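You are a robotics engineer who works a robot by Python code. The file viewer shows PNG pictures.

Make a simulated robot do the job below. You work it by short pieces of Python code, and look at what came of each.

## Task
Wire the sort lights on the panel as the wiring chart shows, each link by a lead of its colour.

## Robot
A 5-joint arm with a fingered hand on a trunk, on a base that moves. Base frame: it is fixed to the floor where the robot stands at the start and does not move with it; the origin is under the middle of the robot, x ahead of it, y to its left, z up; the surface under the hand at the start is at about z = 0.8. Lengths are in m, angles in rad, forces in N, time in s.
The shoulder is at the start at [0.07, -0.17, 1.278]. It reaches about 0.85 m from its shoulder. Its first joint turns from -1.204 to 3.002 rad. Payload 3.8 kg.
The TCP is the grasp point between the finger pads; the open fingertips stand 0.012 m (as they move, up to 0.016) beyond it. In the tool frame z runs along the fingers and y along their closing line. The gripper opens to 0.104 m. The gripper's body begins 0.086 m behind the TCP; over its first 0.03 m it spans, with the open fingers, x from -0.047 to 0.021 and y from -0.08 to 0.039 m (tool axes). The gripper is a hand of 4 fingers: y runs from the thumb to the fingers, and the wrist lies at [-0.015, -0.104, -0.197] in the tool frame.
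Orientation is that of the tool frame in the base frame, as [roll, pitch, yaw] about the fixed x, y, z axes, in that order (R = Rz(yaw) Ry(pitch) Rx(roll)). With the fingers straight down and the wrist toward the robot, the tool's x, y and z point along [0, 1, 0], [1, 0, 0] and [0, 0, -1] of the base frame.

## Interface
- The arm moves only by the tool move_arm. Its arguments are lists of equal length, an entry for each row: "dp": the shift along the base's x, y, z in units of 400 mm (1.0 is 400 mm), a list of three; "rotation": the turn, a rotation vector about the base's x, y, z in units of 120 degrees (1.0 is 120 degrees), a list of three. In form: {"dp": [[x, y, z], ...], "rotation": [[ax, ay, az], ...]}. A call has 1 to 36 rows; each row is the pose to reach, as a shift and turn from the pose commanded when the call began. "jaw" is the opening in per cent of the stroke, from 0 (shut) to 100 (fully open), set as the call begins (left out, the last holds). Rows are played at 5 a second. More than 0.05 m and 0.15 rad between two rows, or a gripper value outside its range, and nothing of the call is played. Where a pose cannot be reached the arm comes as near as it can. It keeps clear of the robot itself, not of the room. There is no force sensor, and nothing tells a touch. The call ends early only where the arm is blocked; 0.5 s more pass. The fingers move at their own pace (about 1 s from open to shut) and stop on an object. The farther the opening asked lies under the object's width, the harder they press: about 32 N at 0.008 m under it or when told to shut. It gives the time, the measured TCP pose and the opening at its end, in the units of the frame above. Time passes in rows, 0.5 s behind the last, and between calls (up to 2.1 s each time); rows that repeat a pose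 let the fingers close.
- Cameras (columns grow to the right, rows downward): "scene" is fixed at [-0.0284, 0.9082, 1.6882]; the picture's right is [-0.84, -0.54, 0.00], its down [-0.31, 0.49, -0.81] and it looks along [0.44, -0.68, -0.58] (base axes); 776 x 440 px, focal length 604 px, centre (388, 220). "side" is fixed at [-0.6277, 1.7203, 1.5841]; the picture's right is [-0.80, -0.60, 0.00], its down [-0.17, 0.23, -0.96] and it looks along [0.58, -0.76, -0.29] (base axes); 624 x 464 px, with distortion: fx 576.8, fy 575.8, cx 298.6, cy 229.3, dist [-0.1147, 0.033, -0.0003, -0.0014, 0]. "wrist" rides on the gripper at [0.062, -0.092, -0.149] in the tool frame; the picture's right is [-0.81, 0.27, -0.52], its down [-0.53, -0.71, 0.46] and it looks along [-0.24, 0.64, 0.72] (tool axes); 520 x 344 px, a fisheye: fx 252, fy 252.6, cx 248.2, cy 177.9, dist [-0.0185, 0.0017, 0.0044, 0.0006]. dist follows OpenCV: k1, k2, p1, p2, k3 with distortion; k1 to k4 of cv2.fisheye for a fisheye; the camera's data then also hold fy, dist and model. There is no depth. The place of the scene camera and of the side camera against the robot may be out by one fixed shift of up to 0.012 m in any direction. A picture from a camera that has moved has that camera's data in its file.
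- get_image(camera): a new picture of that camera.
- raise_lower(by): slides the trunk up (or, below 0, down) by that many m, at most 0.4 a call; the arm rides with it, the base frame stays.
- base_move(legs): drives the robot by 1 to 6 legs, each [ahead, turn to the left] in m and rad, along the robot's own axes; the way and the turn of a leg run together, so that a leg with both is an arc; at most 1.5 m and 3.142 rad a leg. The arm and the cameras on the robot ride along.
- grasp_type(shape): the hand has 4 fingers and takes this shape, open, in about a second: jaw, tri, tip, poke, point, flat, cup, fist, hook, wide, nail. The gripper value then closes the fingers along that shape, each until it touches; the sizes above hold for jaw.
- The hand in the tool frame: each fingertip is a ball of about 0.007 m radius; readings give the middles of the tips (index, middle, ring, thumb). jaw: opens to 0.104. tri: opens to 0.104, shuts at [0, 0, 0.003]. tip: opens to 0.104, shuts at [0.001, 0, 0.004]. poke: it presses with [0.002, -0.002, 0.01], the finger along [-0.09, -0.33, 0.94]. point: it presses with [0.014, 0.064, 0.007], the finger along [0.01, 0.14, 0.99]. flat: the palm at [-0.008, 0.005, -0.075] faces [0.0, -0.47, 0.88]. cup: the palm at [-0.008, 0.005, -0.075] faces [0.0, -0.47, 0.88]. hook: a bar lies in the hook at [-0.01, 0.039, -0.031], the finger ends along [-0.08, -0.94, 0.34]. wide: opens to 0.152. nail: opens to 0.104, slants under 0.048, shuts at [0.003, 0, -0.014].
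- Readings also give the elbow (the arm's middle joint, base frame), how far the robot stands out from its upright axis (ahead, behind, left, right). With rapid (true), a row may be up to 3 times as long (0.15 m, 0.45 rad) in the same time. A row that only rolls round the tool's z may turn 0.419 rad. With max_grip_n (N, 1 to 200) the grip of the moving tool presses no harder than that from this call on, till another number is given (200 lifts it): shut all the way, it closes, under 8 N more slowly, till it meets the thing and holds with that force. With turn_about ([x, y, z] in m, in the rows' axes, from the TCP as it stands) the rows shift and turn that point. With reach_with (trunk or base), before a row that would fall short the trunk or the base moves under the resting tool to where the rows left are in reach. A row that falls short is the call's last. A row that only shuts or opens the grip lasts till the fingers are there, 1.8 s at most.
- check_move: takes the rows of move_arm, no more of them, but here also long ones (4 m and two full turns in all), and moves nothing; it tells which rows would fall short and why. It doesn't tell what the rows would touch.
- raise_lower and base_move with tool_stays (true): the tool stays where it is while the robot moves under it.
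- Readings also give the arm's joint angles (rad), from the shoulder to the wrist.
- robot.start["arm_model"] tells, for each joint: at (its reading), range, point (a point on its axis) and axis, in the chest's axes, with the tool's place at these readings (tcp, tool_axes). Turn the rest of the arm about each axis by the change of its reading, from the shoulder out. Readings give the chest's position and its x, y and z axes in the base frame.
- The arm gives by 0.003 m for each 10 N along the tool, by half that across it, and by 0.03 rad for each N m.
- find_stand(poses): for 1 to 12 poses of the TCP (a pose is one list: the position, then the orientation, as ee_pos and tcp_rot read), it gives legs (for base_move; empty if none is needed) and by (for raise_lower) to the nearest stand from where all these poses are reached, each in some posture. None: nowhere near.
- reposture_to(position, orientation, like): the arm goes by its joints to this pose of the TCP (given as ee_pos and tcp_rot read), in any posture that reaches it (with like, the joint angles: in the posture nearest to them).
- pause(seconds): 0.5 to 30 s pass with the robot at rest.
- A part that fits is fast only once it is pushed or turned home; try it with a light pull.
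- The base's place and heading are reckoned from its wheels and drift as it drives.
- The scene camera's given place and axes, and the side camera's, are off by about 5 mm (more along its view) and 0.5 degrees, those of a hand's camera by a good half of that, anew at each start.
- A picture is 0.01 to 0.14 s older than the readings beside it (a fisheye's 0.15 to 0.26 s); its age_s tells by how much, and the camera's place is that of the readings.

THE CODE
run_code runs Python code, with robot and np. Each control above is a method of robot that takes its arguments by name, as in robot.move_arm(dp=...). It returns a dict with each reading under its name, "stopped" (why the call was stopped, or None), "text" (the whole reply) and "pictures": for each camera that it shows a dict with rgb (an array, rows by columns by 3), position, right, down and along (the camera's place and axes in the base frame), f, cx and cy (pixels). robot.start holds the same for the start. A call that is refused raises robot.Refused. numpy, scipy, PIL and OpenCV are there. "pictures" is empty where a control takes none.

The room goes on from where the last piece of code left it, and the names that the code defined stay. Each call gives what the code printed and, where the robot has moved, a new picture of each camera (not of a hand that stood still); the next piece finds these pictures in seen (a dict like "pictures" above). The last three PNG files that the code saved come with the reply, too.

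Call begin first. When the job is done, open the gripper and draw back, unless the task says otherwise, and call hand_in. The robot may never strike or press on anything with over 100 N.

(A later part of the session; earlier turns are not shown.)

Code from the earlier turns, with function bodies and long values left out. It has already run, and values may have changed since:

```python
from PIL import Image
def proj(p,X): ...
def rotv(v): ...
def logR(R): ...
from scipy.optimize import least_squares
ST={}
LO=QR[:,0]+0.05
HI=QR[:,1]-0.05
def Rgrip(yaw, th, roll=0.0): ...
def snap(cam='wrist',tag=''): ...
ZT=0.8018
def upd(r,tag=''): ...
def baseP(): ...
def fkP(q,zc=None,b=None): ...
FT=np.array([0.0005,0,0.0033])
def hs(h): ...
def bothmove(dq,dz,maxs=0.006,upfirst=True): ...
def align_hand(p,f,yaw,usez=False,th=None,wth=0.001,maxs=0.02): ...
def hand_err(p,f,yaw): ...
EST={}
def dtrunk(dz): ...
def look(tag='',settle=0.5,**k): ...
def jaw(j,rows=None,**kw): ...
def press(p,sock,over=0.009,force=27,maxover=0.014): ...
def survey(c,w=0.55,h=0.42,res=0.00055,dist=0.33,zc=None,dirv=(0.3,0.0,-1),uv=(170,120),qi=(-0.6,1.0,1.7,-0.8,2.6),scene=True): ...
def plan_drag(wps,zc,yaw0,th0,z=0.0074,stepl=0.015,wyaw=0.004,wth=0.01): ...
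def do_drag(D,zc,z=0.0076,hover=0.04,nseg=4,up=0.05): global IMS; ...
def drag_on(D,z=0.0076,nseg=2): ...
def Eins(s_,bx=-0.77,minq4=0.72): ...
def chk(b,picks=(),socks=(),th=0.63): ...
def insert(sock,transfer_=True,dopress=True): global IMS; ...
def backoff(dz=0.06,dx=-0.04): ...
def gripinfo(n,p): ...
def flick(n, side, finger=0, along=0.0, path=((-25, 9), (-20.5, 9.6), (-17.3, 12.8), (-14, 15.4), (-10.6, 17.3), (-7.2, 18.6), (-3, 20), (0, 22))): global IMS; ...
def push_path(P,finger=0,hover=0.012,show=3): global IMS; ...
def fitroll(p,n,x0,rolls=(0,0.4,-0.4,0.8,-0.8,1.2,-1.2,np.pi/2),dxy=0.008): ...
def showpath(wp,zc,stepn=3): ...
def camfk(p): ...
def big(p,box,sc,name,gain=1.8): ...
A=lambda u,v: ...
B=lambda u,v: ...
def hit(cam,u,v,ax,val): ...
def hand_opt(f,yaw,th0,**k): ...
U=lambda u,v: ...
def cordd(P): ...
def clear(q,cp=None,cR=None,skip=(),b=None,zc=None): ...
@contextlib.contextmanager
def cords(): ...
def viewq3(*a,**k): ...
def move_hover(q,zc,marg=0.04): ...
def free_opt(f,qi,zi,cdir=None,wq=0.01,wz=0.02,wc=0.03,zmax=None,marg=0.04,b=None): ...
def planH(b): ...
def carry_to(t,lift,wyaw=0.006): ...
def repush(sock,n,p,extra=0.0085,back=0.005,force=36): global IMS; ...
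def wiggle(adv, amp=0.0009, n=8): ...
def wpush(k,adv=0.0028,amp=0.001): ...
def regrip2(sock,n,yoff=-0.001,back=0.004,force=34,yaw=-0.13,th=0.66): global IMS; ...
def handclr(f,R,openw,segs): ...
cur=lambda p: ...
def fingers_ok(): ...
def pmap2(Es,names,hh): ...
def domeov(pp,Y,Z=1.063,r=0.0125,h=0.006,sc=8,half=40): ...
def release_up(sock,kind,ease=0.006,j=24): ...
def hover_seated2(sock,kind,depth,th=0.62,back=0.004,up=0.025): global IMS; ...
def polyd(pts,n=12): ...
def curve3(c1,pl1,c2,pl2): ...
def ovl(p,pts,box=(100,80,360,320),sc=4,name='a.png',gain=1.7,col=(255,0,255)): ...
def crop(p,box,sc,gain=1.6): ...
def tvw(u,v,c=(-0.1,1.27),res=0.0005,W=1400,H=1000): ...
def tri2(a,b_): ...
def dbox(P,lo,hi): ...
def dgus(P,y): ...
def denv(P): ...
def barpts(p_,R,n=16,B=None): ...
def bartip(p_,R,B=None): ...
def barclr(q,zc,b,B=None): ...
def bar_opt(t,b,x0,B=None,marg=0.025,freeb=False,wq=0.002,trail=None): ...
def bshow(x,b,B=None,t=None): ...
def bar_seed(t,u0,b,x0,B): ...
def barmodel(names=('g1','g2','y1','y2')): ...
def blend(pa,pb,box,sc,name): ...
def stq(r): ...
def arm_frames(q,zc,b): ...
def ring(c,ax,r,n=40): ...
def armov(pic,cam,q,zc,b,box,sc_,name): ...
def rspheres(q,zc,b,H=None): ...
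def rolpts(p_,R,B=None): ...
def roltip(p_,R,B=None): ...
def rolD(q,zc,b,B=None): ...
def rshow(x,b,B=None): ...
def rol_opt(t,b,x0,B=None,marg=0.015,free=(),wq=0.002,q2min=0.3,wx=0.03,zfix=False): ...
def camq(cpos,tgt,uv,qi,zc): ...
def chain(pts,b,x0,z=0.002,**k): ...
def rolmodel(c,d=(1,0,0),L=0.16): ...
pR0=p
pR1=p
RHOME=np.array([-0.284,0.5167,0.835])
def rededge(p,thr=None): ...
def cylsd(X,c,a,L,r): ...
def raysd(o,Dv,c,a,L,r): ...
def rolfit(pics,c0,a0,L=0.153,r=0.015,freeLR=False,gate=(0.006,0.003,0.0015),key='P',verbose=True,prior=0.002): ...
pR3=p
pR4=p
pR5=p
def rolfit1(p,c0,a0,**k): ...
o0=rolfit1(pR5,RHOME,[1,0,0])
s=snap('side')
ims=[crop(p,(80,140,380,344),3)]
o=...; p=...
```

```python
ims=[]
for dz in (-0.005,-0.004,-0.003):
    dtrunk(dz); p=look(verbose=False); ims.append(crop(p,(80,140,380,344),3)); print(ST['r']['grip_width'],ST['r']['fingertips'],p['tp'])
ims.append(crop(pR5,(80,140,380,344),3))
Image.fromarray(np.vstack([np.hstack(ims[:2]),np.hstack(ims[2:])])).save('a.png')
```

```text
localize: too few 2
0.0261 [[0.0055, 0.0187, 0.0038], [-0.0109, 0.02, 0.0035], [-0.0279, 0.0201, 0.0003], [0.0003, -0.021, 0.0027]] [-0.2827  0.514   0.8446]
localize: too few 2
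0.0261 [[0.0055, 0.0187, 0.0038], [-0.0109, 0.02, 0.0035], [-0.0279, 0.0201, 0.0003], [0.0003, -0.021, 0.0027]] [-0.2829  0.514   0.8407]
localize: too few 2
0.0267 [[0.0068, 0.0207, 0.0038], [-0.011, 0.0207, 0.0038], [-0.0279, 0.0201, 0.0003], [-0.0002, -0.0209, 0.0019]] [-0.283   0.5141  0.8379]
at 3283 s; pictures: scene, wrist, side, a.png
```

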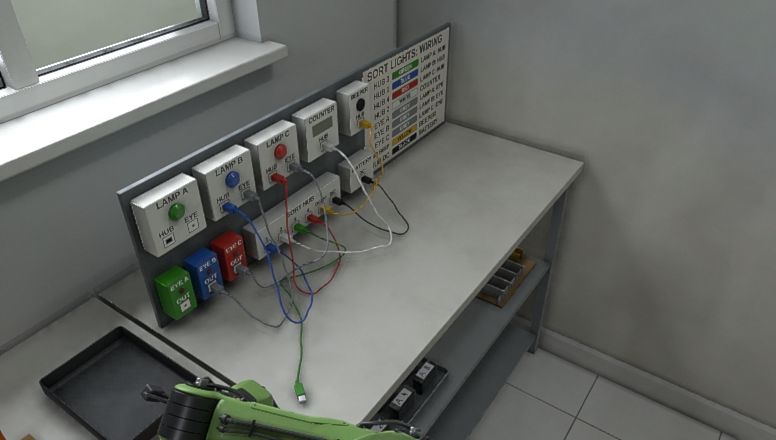

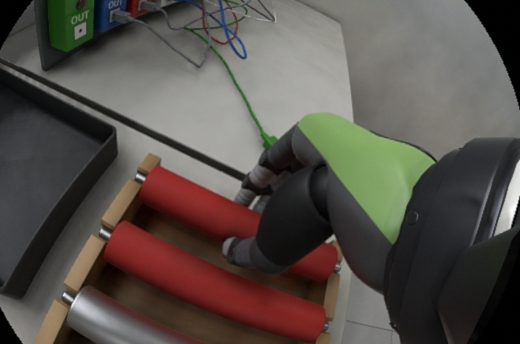

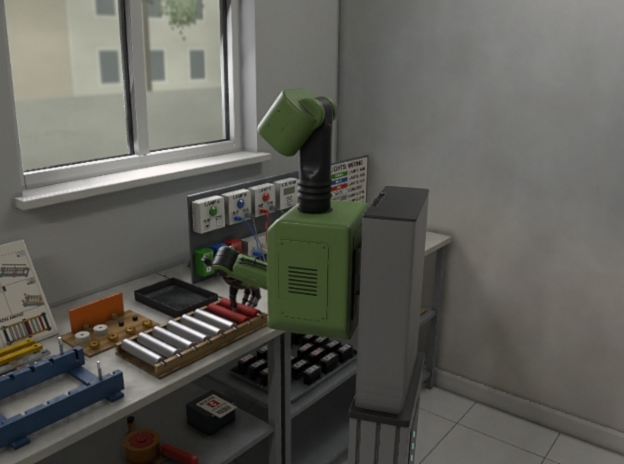

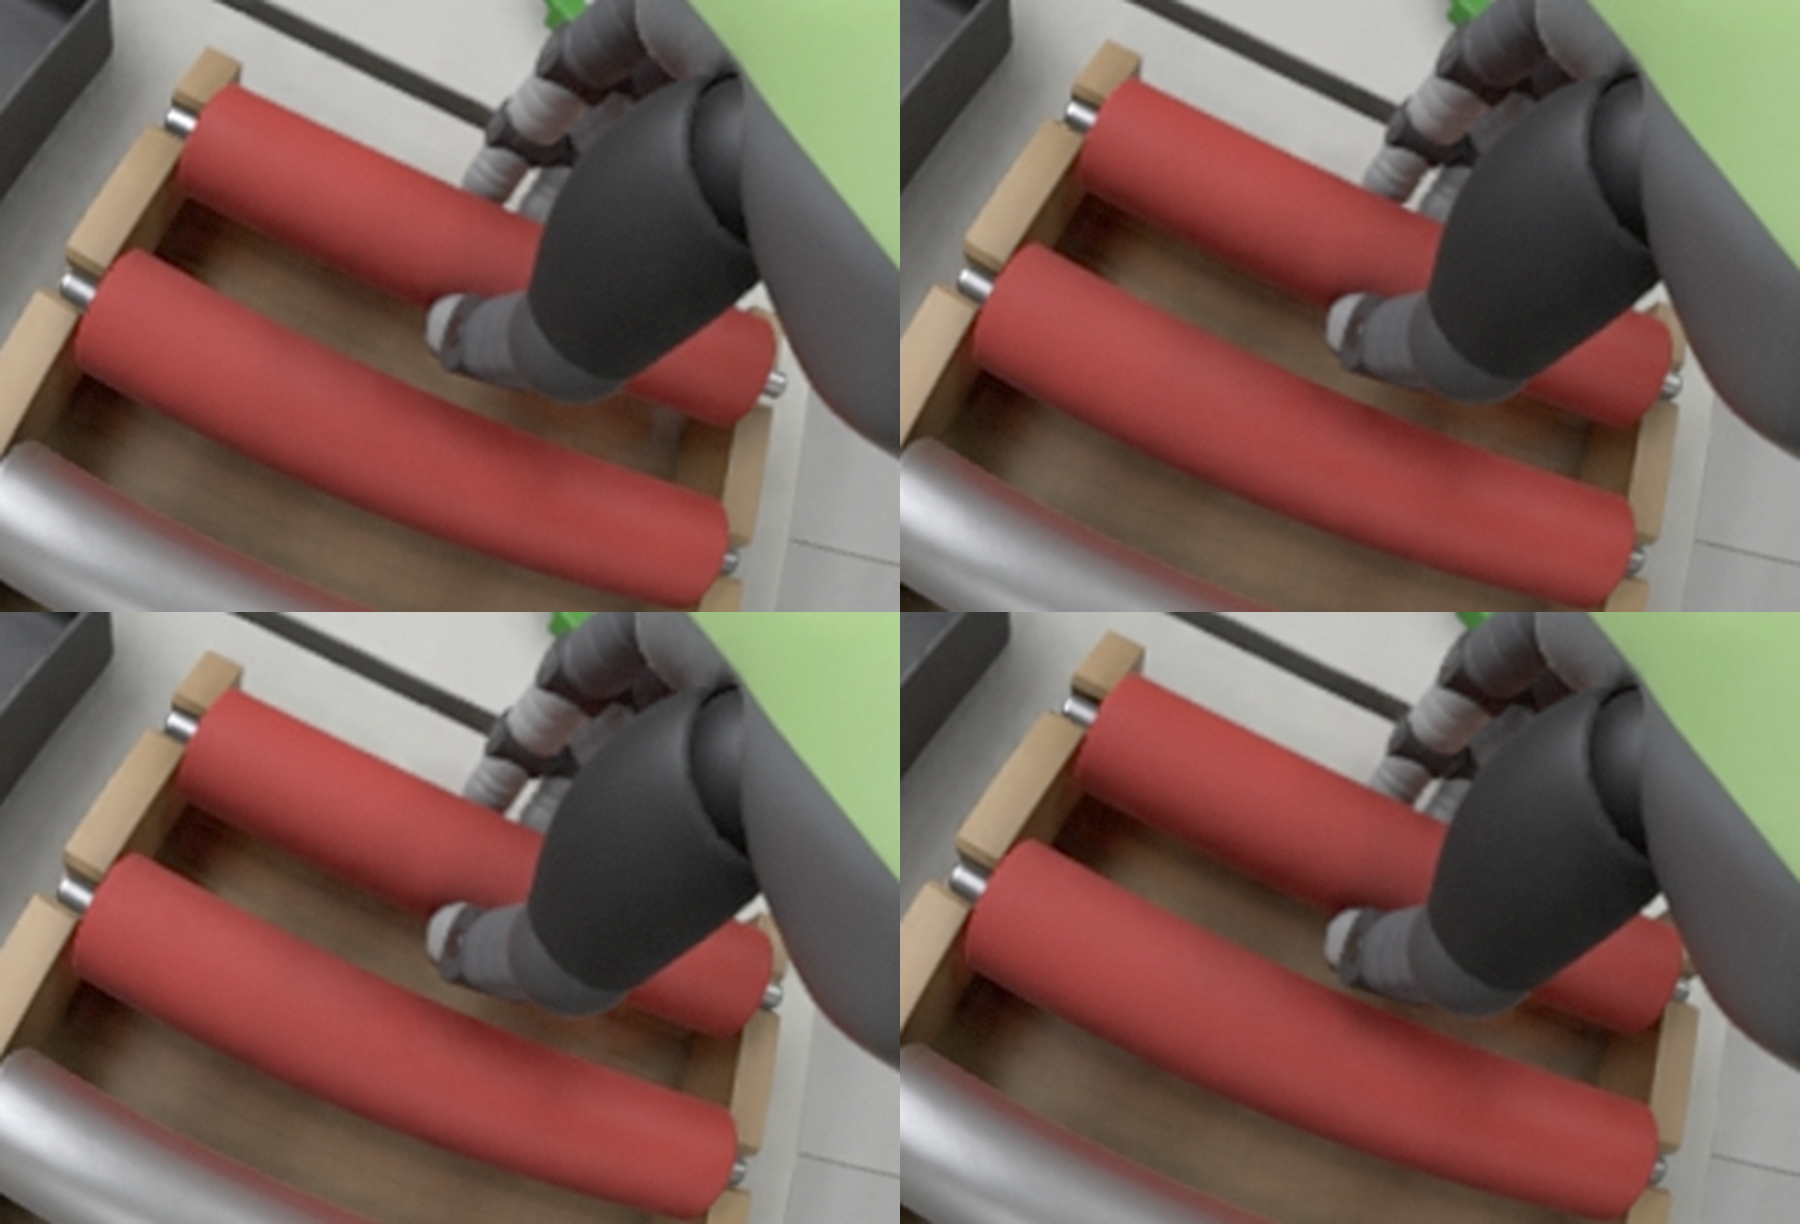

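```python
ims=[]
jaw(35,rows=3); 
for z in (0.8270,0.8245):
    p=look(verbose=False); dtrunk(z-(p['tp']+p['tR']@FT)[2]); p=look(verbose=False); ims.append(crop(p,(80,140,380,344),3))
    jaw(0,rows=6,max_grip_n=12); p=look(verbose=False); ims.append(crop(p,(80,140,380,344),3))
    T=np.array(ST['r']['fingertips']); print(z,ST['r']['grip_width'],T.tolist(),'\n world',(p['tp']+T@p['tR'].T).round(4).tolist())
    if z>0.825: jaw(35,rows=3)
Image.fromarray(np.vstack([np.hstack(ims[:2]),np.hstack(ims[2:])])).save('a.png')
```

```text
localize: too few 2
localize: too few 1
localize: too few 1
0.827 0.0254 [[0.006, 0.0195, 0.0029], [-0.0108, 0.0183, 0.0039], [-0.0271, 0.0192, 0.0002], [0.0003, -0.0211, 0.0028]] 
 world [[-0.2765, 0.4946, 0.8285], [-0.2928, 0.4957, 0.8241], [-0.3095, 0.4948, 0.8243], [-0.2823, 0.5352, 0.8275]]
localize: too few 1
localize: too few 1
localize: too few 1
0.8245 0.0233 [[0.0057, 0.019, 0.0036], [-0.011, 0.018, 0.0035], [-0.0281, 0.0191, 0.0], [0.0002, -0.0188, 0.0031]] 
 world [[-0.2766, 0.4953, 0.8254], [-0.2929, 0.4962, 0.822], [-0.3104, 0.495, 0.8218], [-0.2822, 0.5331, 0.8248]]
at 3294 s; pictures: scene, wrist, side, a.png
```

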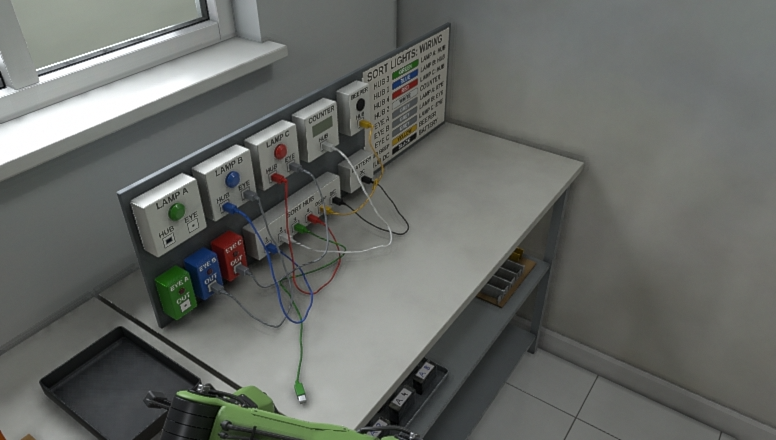

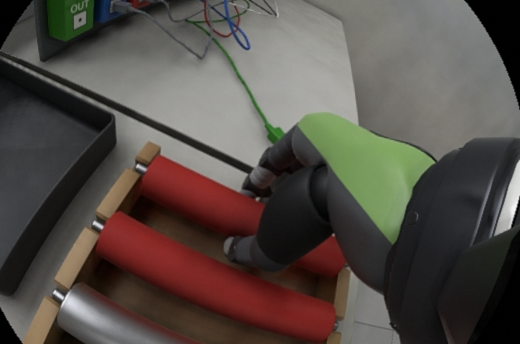

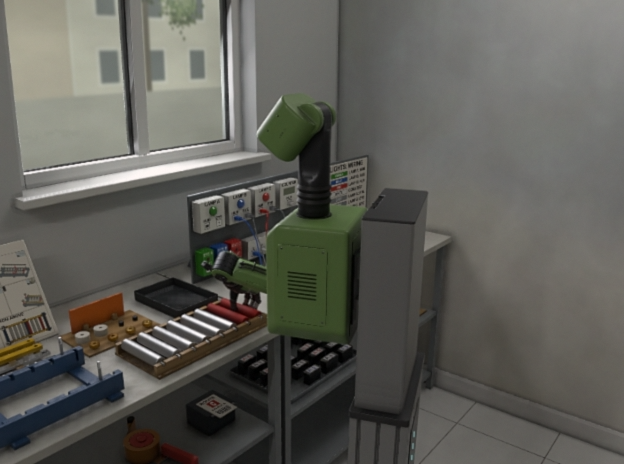

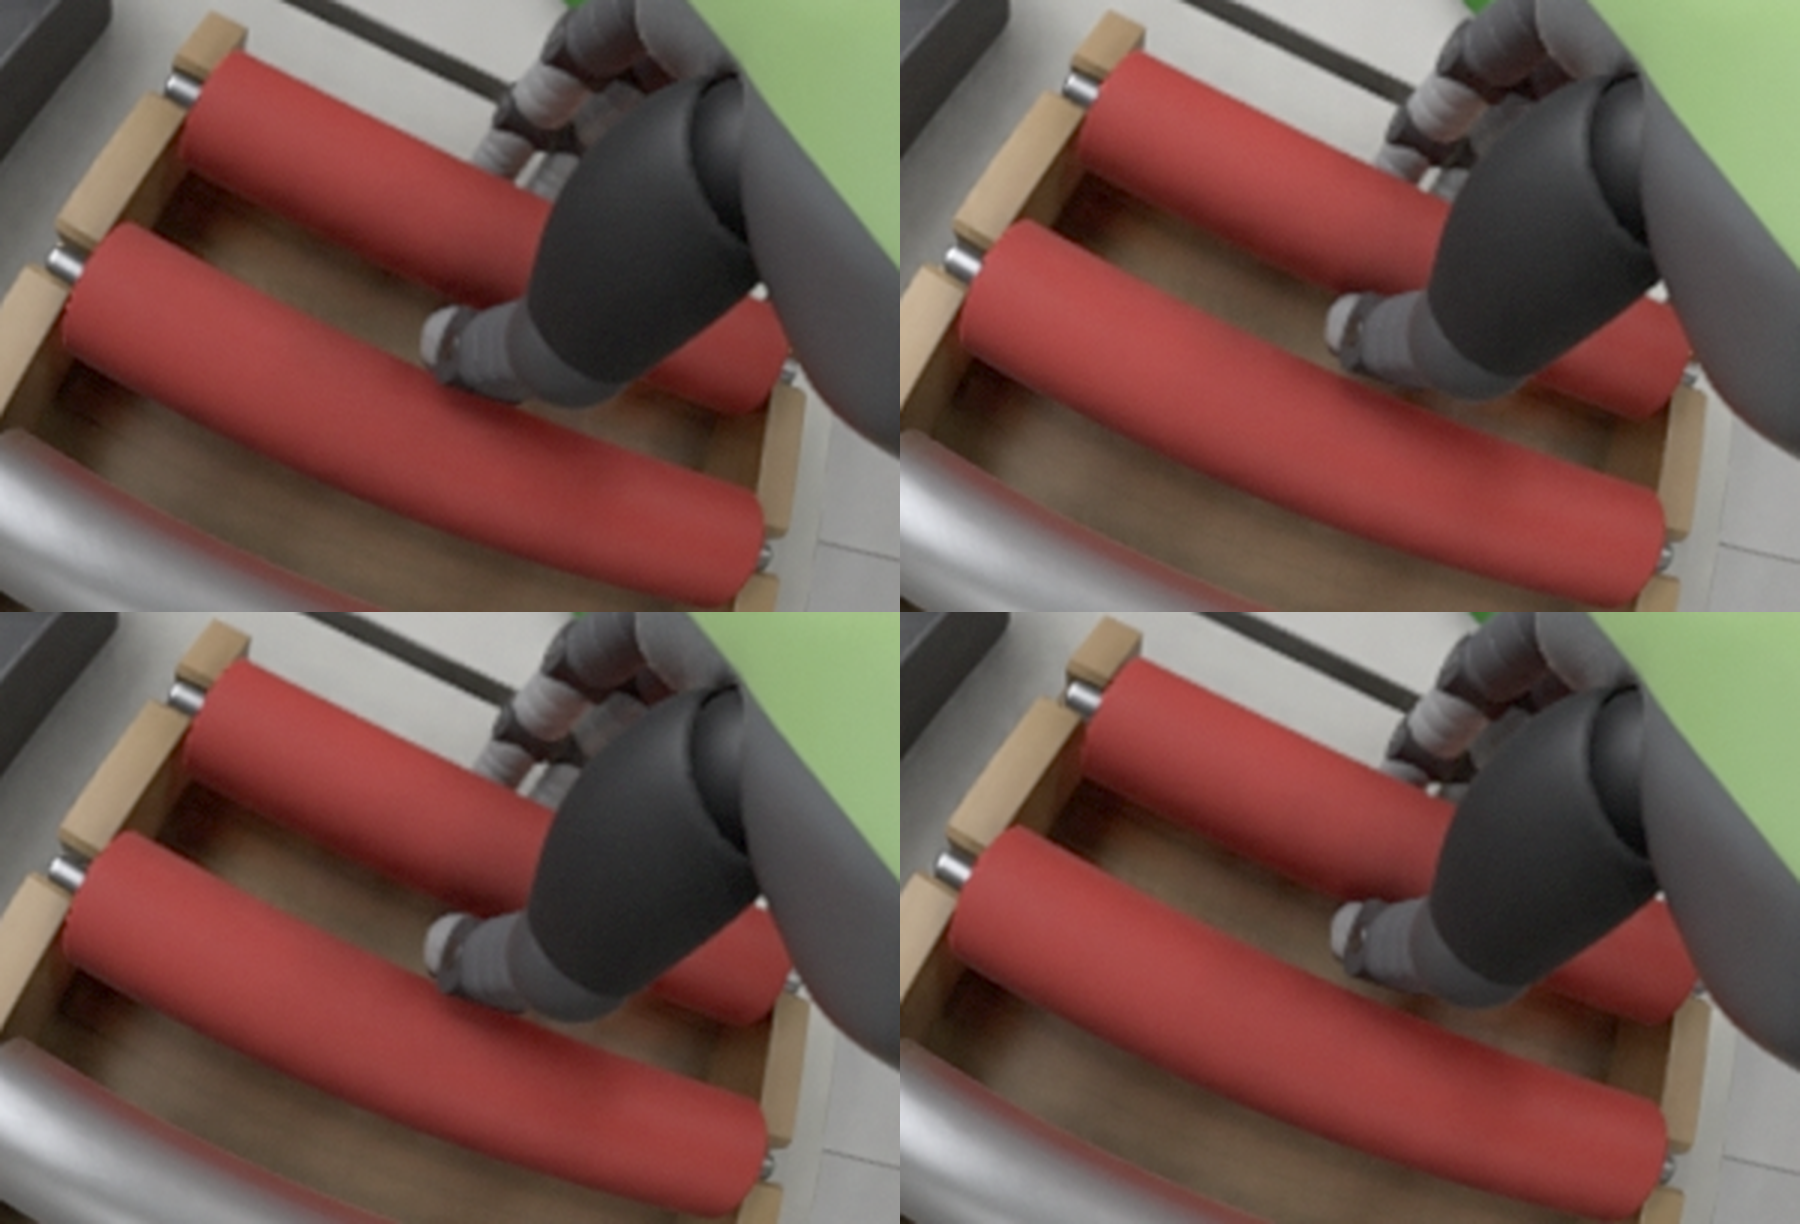

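```python
RH2=dict(q=ST['q'].copy(),zc=ST['cp'][2],b=baseP(),tp=p['tp'].copy(),tR=p['tR'].copy(),pic=p); RHOME=np.array([-0.2845,0.5148,0.8315])
ims=[]
for dz in (0.005,0.006,0.007,0.008):
    dtrunk(dz); p=look(verbose=False); ims.append(crop(p,(80,140,380,344),3)); print(ST['r']['grip_width'],ST['r']['fingertips'],p['tp'])
Image.fromarray(np.vstack([np.hstack(ims[:2]),np.hstack(ims[2:])])).save('a.png')
```

```text
localize: too few 1
0.0243 [[0.0064, 0.0192, 0.0039], [-0.0112, 0.0188, 0.0036], [-0.0274, 0.0194, -0.0004], [-0.0005, -0.0182, 0.0026]] [-0.283   0.5142  0.8326]
localize: too few 2
0.0244 [[0.0064, 0.0192, 0.0039], [-0.0122, 0.0191, 0.0041], [-0.0274, 0.0194, -0.0004], [-0.0004, -0.0179, 0.0023]] [-0.2829  0.5141  0.8385]
localize: too few 2
0.0244 [[0.0064, 0.0192, 0.0039], [-0.0122, 0.0191, 0.0041], [-0.0274, 0.0194, -0.0004], [-0.0004, -0.0179, 0.0023]] [-0.2831  0.514   0.8455]
0.0241 [[0.0064, 0.0192, 0.0039], [-0.0105, 0.0179, 0.0035], [-0.0274, 0.0194, -0.0004], [-0.0002, -0.0175, 0.0035]] [-0.2827  0.5133  0.8533]
at 3300 s; pictures: scene, wrist, side, a.png
```

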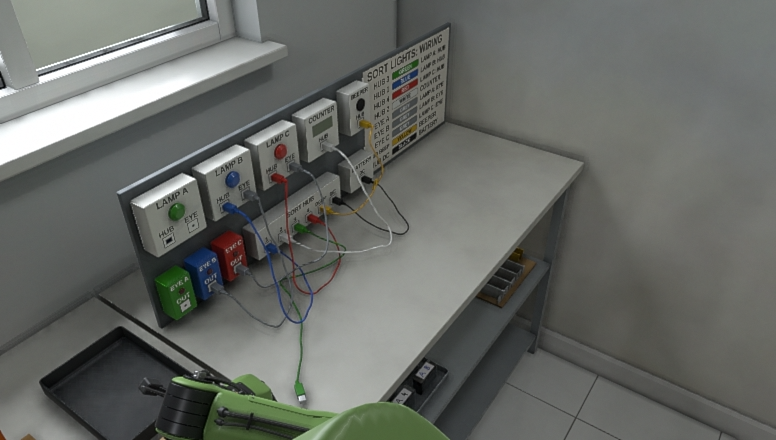

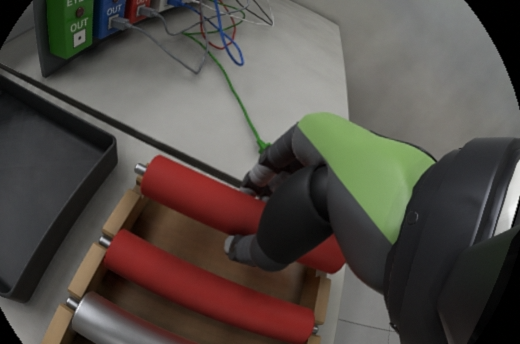

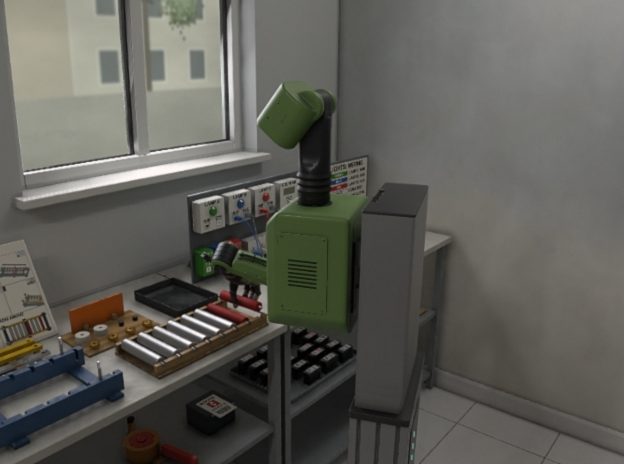

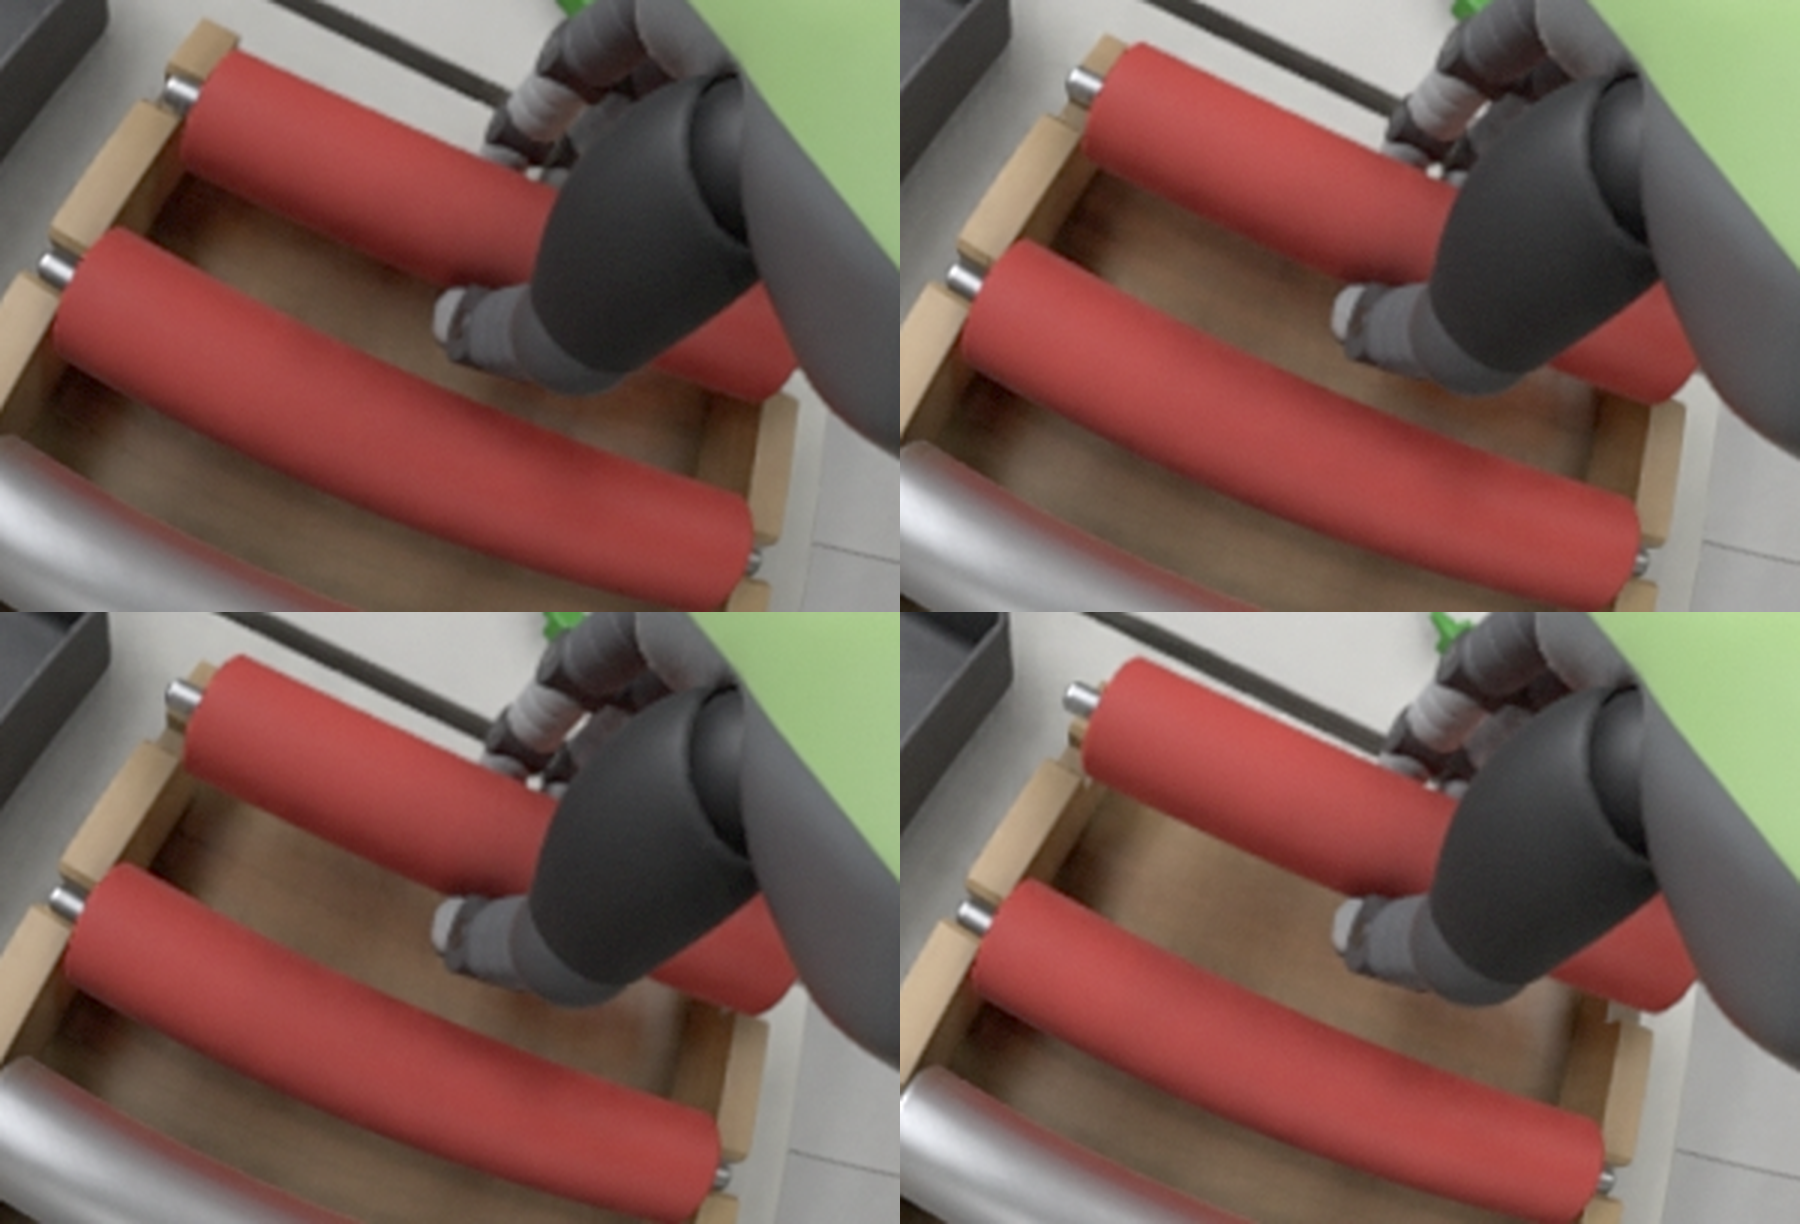

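```python
dtrunk(0.01); dtrunk(0.01); p=look(); pR7=p; print(ST['r']['grip_width'],p['tp'])
def gapedges(p,Xs):
    g=p['rgb'].astype(float).mean(2); out=[]
    from scipy.ndimage import map_coordinates
    for X_ in Xs:
        Y_=np.arange(0.43,0.466,0.0002); uv=proj(p['P'],np.c_[np.full_like(Y_,X_),Y_,np.full_like(Y_,ZT)]); v=map_coordinates(g,[uv[:,1],uv[:,0]],order=1)
        t=(v.min()+min(v[0],v[-1]))/2; k=np.where(v<t)[0]; out.append((X_,round(Y_[k[0]],4),round(Y_[k[-1]],4),int(v.min()),int(v[0]),int(v[-1])))
    return out
for pp in (pR0,pR1): print(gapedges(pp,[0.05,-0.02,-0.08,-0.14,-0.18,-0.22,-0.26]))
ovl(p,[(x,y,ZT) for x in np.arange(-0.42,0.1,0.01) for y in (0.442,0.452)],box=(0,60,400,344),sc=4,name='a.png')
for X_ in (-0.345,-0.3):
  for th in (0.21,0.1):
    h=hand_opt([X_,0.447,0.811],0.0,th,wth=0.02,qi=ST['q']); print(X_,hs(h))
print(LO,HI)
```

```text
loc n=5 med=0.03 max=0.07 dcam [-0.4  0.5 -0.5] seg [-0.8312 -0.0343 -0.0588]
0.0241 [-0.2828  0.5141  0.8726]
[(0.05, np.float64(0.4388), np.float64(0.4466), 25, 107, 64), (-0.02, np.float64(0.439), np.float64(0.4466), 24, 127, 63), (-0.08, np.float64(0.4388), np.float64(0.4468), 24, 132, 69), (-0.14, np.float64(0.4382), np.float64(0.4476), 28, 149, 128), (-0.18, np.float64(0.438), np.float64(0.4478), 28, 158, 152), (-0.22, np.float64(0.4382), np.float64(0.4478), 30, 163, 151), (-0.26, np.float64(0.438), np.float64(0.4478), 32, 164, 153)]
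Traceback (most recent call last):
  File "code384", line 9, in <module>
    for pp in (pR0,pR1): print(gapedges(pp,[0.05,-0.02,-0.08,-0.14,-0.18,-0.22,-0.26]))
                               ~~~~~~~~^^^^^^^^^^^^^^^^^^^^^^^^^^^^^^^^^^^^^^^^^^^^^^^
  File "code384", line 7, in gapedges
    t=(v.min()+min(v[0],v[-1]))/2; k=np.where(v<t)[0]; out.append((X_,round(Y_[k[0]],4),round(Y_[k[-1]],4),int(v.min()),int(v[0]),int(v[-1])))
                                                                               ~^^^
IndexError: index 0 is out of bounds for axis 0 with size 0
at 3302 s; pictures: scene, wrist, side
```

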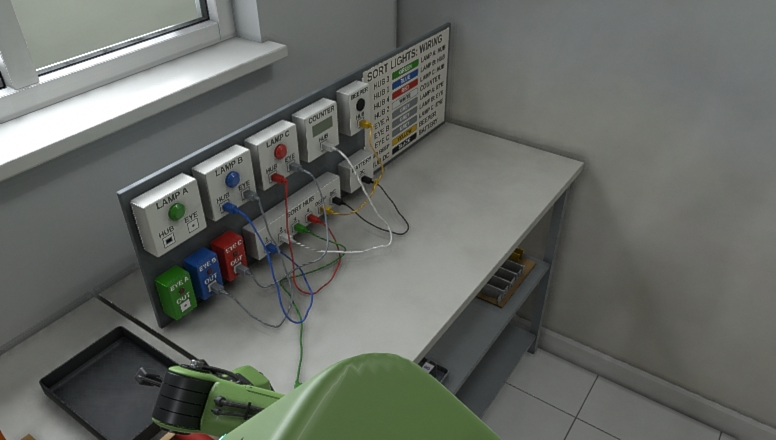

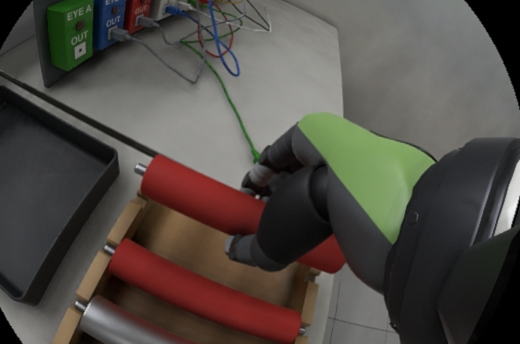

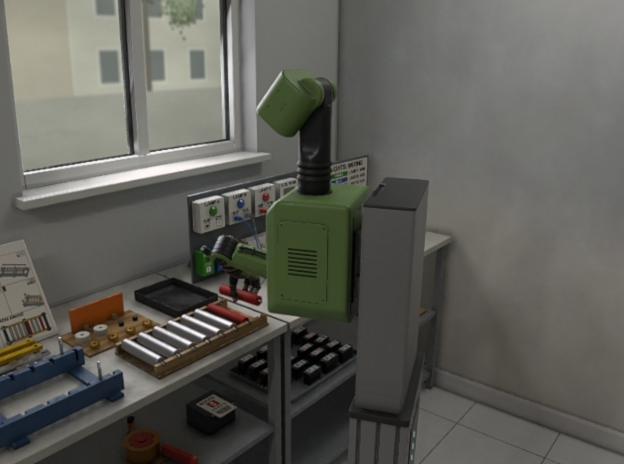

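```python
GAPY=0.443
print(LO,HI,baseP())
for X_ in (-0.40,-0.345,-0.32,-0.29,-0.25,-0.22):
  for th in (0.21,0.0):
    h=hand_opt([X_,GAPY,0.814 if th>0 else 0.94],0.0,th,wth=0.02,qi=ST['q'],mt=0.005); print(X_,th,hs(h))
```

```text
[-1.1019 -0.13    0.4    -1.9571 -2.952 ] [2.9171 1.4    2.4633 1.9571 2.952 ] [-0.8537  0.7992  0.3846]
-0.4 0.21 q [-0.36  0.69  1.69 -1.48  2.23] zc 1.360 err [-0.  0. -0.] dyaw 0.00 th 0.21 roll -0.00
-0.4 0.0 q [-0.51  0.83  1.93 -1.54  2.46] zc 1.425 err [-0.   0.4 -0.5] dyaw 0.00 th 0.36 roll -0.03
-0.345 0.21 q [-0.18  0.67  1.55 -1.48  2.11] zc 1.352 err [ 0.  0. -0.] dyaw -0.00 th 0.21 roll -0.00
-0.345 0.0 q [ 0.17  0.65  1.32 -1.94  1.59] zc 1.425 err [ 0.6  0.5 -0.3] dyaw 0.00 th -0.30 roll -0.04
-0.32 0.21 q [-0.1   0.67  1.49 -1.48  2.06] zc 1.343 err [ 0.  0. -0.] dyaw -0.00 th 0.21 roll -0.00
-0.32 0.0 q [ 0.19  0.65  1.31 -1.86  1.64] zc 1.425 err [ 0.4  0.4 -0.3] dyaw 0.00 th -0.21 roll -0.03
-0.29 0.21 q [-0.    0.67  1.43 -1.5   2.  ] zc 1.328 err [ 0.  0. -0.] dyaw -0.00 th 0.21 roll -0.00
-0.29 0.0 q [ 0.21  0.66  1.28 -1.76  1.7 ] zc 1.425 err [ 0.2  0.2 -0.1] dyaw -0.00 th -0.09 roll -0.02
-0.25 0.21 q [ 0.13  0.68  1.36 -1.54  1.92] zc 1.295 err [ 0.  0. -0.] dyaw -0.00 th 0.21 roll -0.00
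-0.25 0.0 q [ 0.29  0.67  1.25 -1.72  1.7 ] zc 1.397 err [ 0.  0. -0.] dyaw -0.00 th -0.00 roll -0.00
-0.22 0.21 q [ 0.25  0.7   1.33 -1.59  1.84] zc 1.259 err [-0. -0.  0.] dyaw 0.00 th 0.21 roll 0.00
-0.22 0.0 q [ 0.44  0.73  1.3  -1.88  1.58] zc 1.312 err [ 0.  0. -0.] dyaw -0.00 th -0.00 roll -0.00
at 3302 s; pictures: none, as the robot has not moved
```

```python
def pose_opt(f,R,x0,b=None,W=(0.05,0.05,0.05),zmax=1.48,wq=0.0005,pt=None):
    b=baseP() if b is None else b; pt=FT if pt is None else pt
    def F(x):
        p_,R_=fkP(x[:5],x[5],b); return np.r_[p_+R_@pt-f,np.array(W)*logR(R_@R.T),wq*(x-x0)]
    lo=np.r_[LO-0.02,1.0];hi=np.r_[HI+0.02,zmax]
    o=least_squares(F,np.clip(x0,lo+1e-4,hi-1e-4),bounds=(lo,hi),xtol=1e-12,ftol=1e-12); return o.x,o.fun[:3],o.fun[3:6]/np.array(W)
def xnow(): return np.r_[ST['q'],ST['cp'][2]]
def glide(f1,R1,ds=0.012,maxs=0.008,dry=False,W=(0.05,0.05,0.05),upfirst=True):
    b=baseP(); x=xnow(); p0,R0=fkP(x[:5],x[5],b); off=(EST['tp']+EST['tR']@FT)-(p0+R0@FT) if EST else 0; f0=p0+R0@FT; f1=np.array(f1)-off; w=logR(R1@R0.T)
    n=max(1,int(np.ceil(max(np.linalg.norm(f1-f0)/ds,np.linalg.norm(w)/0.05)))); xs=[]
    for t in np.linspace(0,1,n+1)[1:]:
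        x,e,er=pose_opt(f0+(f1-f0)*t,rotv(w*t)@R0,x,b,W); xs.append(x)
        if dry: print(x.round(3),(e*1000).round(1),er.round(3))
        elif np.abs(e).max()>0.002: raise Exception('unreachable %s %s'%(e,er))
    if dry: return
    for x in xs: bothmove(x[:5]-ST['q'],x[5]-ST['cp'][2],maxs,upfirst)
glide([-0.3225,GAPY,0.869],Rgrip(0,0.21),dry=True)
glide([-0.3225,GAPY,0.869],Rgrip(0,0.21)); p=look(); print(ST['r']['grip_width'],hand_err(p,np.array([-0.3225,GAPY,0.869]),0))
ovl(p,[(x,y,ZT) for x in np.arange(-0.42,0.1,0.01) for y in (0.438,0.448)],box=(0,60,400,344),sc=4,name='a.png')
```

```text
[ 0.067  0.676  1.751 -1.873  1.957  1.29 ] [ 0.  0. -0.] [-0.  0. -0.]
[ 0.024  0.673  1.706 -1.795  1.985  1.315] [ 0.  0. -0.] [-0.  0. -0.]
[-0.012  0.671  1.662 -1.723  2.007  1.336] [ 0.  0. -0.] [-0.  0. -0.]
[-0.042  0.67   1.62  -1.658  2.026  1.355] [ 0.  0. -0.] [-0.  0. -0.]
[-0.068  0.669  1.578 -1.596  2.042  1.372] [ 0.  0. -0.] [-0.  0. -0.]
[-0.09   0.669  1.536 -1.537  2.057  1.388] [ 0.  0. -0.] [-0.  0. -0.]
[-0.109  0.669  1.494 -1.48   2.069  1.402] [ 0.  0. -0.] [-0. -0. -0.]
loc n=3 med=0.04 max=0.04 dcam [0.2 0.8 0.9] seg [-0.8312 -0.0343 -0.0588]
0.022 err(along,left,up) [ 0.3 -0.5  1.2] dyaw 0.002 th 0.20 roll -0.001
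at 3332 s; pictures: scene, wrist, side, a.png
```

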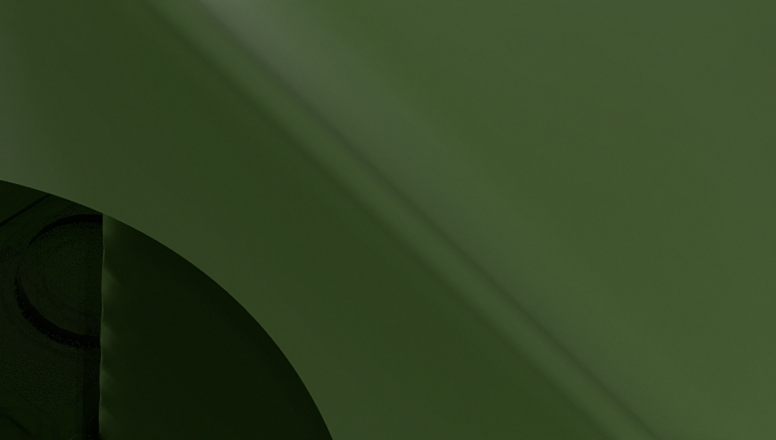

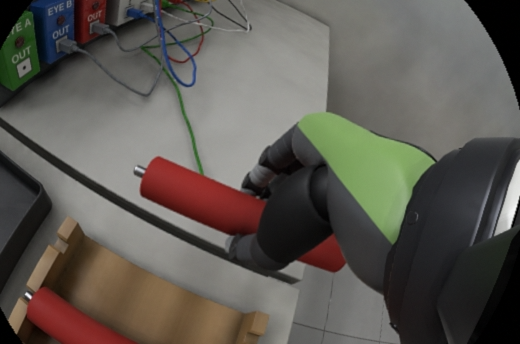

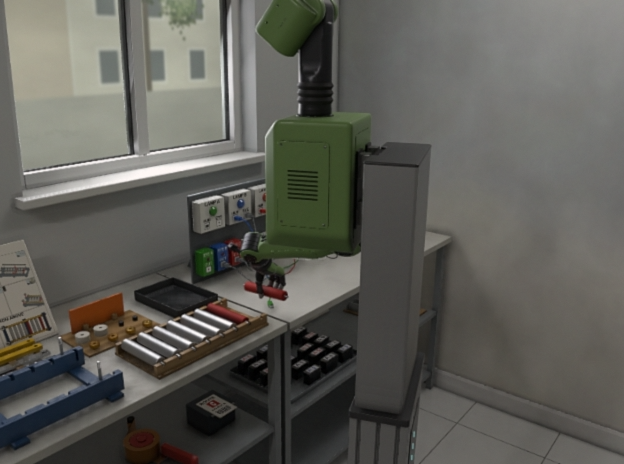

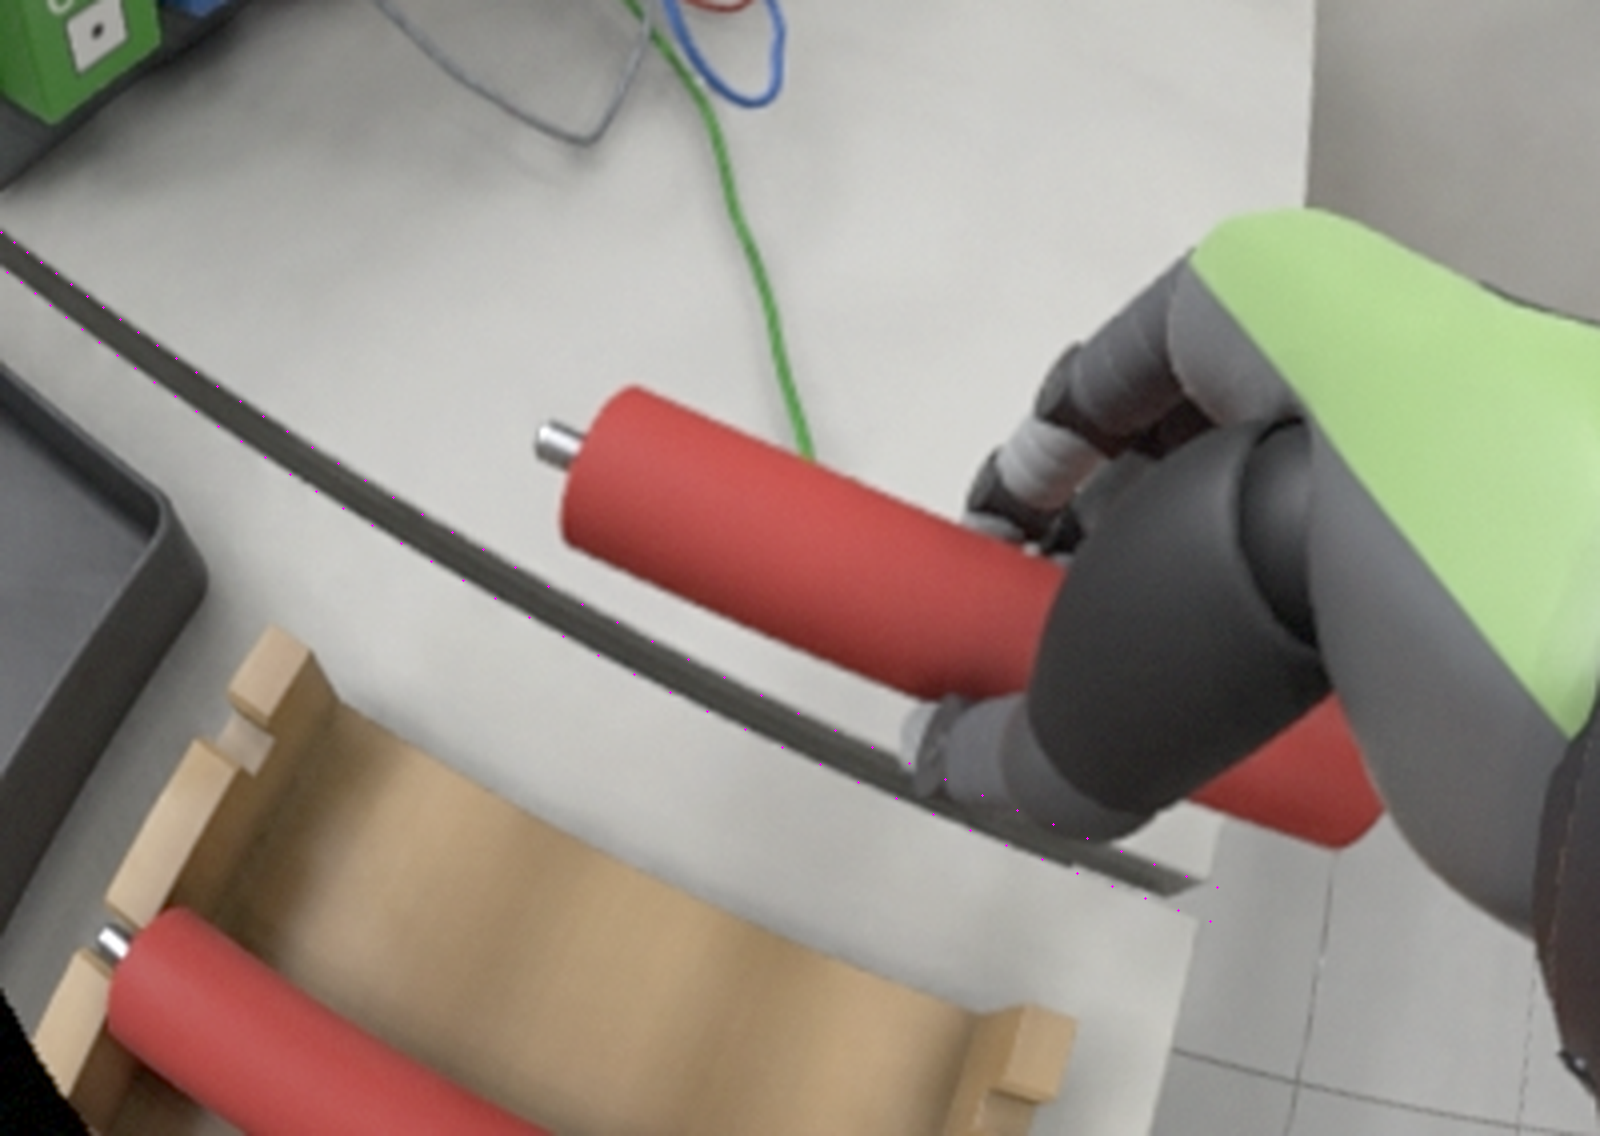

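```python
GAPY=0.4428
f=np.array([-0.3225,GAPY,0.8125]); hz=(p['tp']+p['tR']@FT-f)[2]
align_hand(p,f+[0,0,hz],0.0,wth=0.015)
dtrunk(-0.02); dtrunk(-0.02); p=look(verbose=False); ims=[crop(p,(80,140,380,344),3)]; hz=(p['tp']+p['tR']@FT-f)[2]; print(hand_err(p,f,0))
dtrunk(-hz+0.005); dtrunk(-0.005); p=look(verbose=False); ims.append(crop(p,(80,140,380,344),3)); print(hand_err(p,f,0),ST['r']['grip_width'])
RG=dict(q=ST['q'].copy(),zc=ST['cp'][2],b=baseP(),tp=p['tp'].copy(),tR=p['tR'].copy(),pic=p)
jaw(32,rows=3); p=look(verbose=False); ims.append(crop(p,(80,140,380,344),3)); print(ST['r']['grip_width'])
jaw(40,rows=2); upd(robot.pause(seconds=1),'pause'); p=look(verbose=False); ims.append(crop(p,(80,140,380,344),3)); pG0=p
Image.fromarray(np.vstack([np.hstack(ims[:2]),np.hstack(ims[2:])])).save('a.png')
```

```text
align d [-0.3  0.3  0. ] dR [ 1. -0. -2.] dz 0.0 left [-1. -1. -0.]
localize: too few 0
err(along,left,up) [-0.  -0.2 18. ] dyaw -0.002 th 0.20 roll -0.000
localize: too few 0
err(along,left,up) [ 0.3 -0.3  0.1] dyaw -0.003 th 0.20 roll 0.000 0.0215
localize: too few 0
0.0311
localize: too few 0
at 3342 s; pictures: scene, wrist, side, a.png
```

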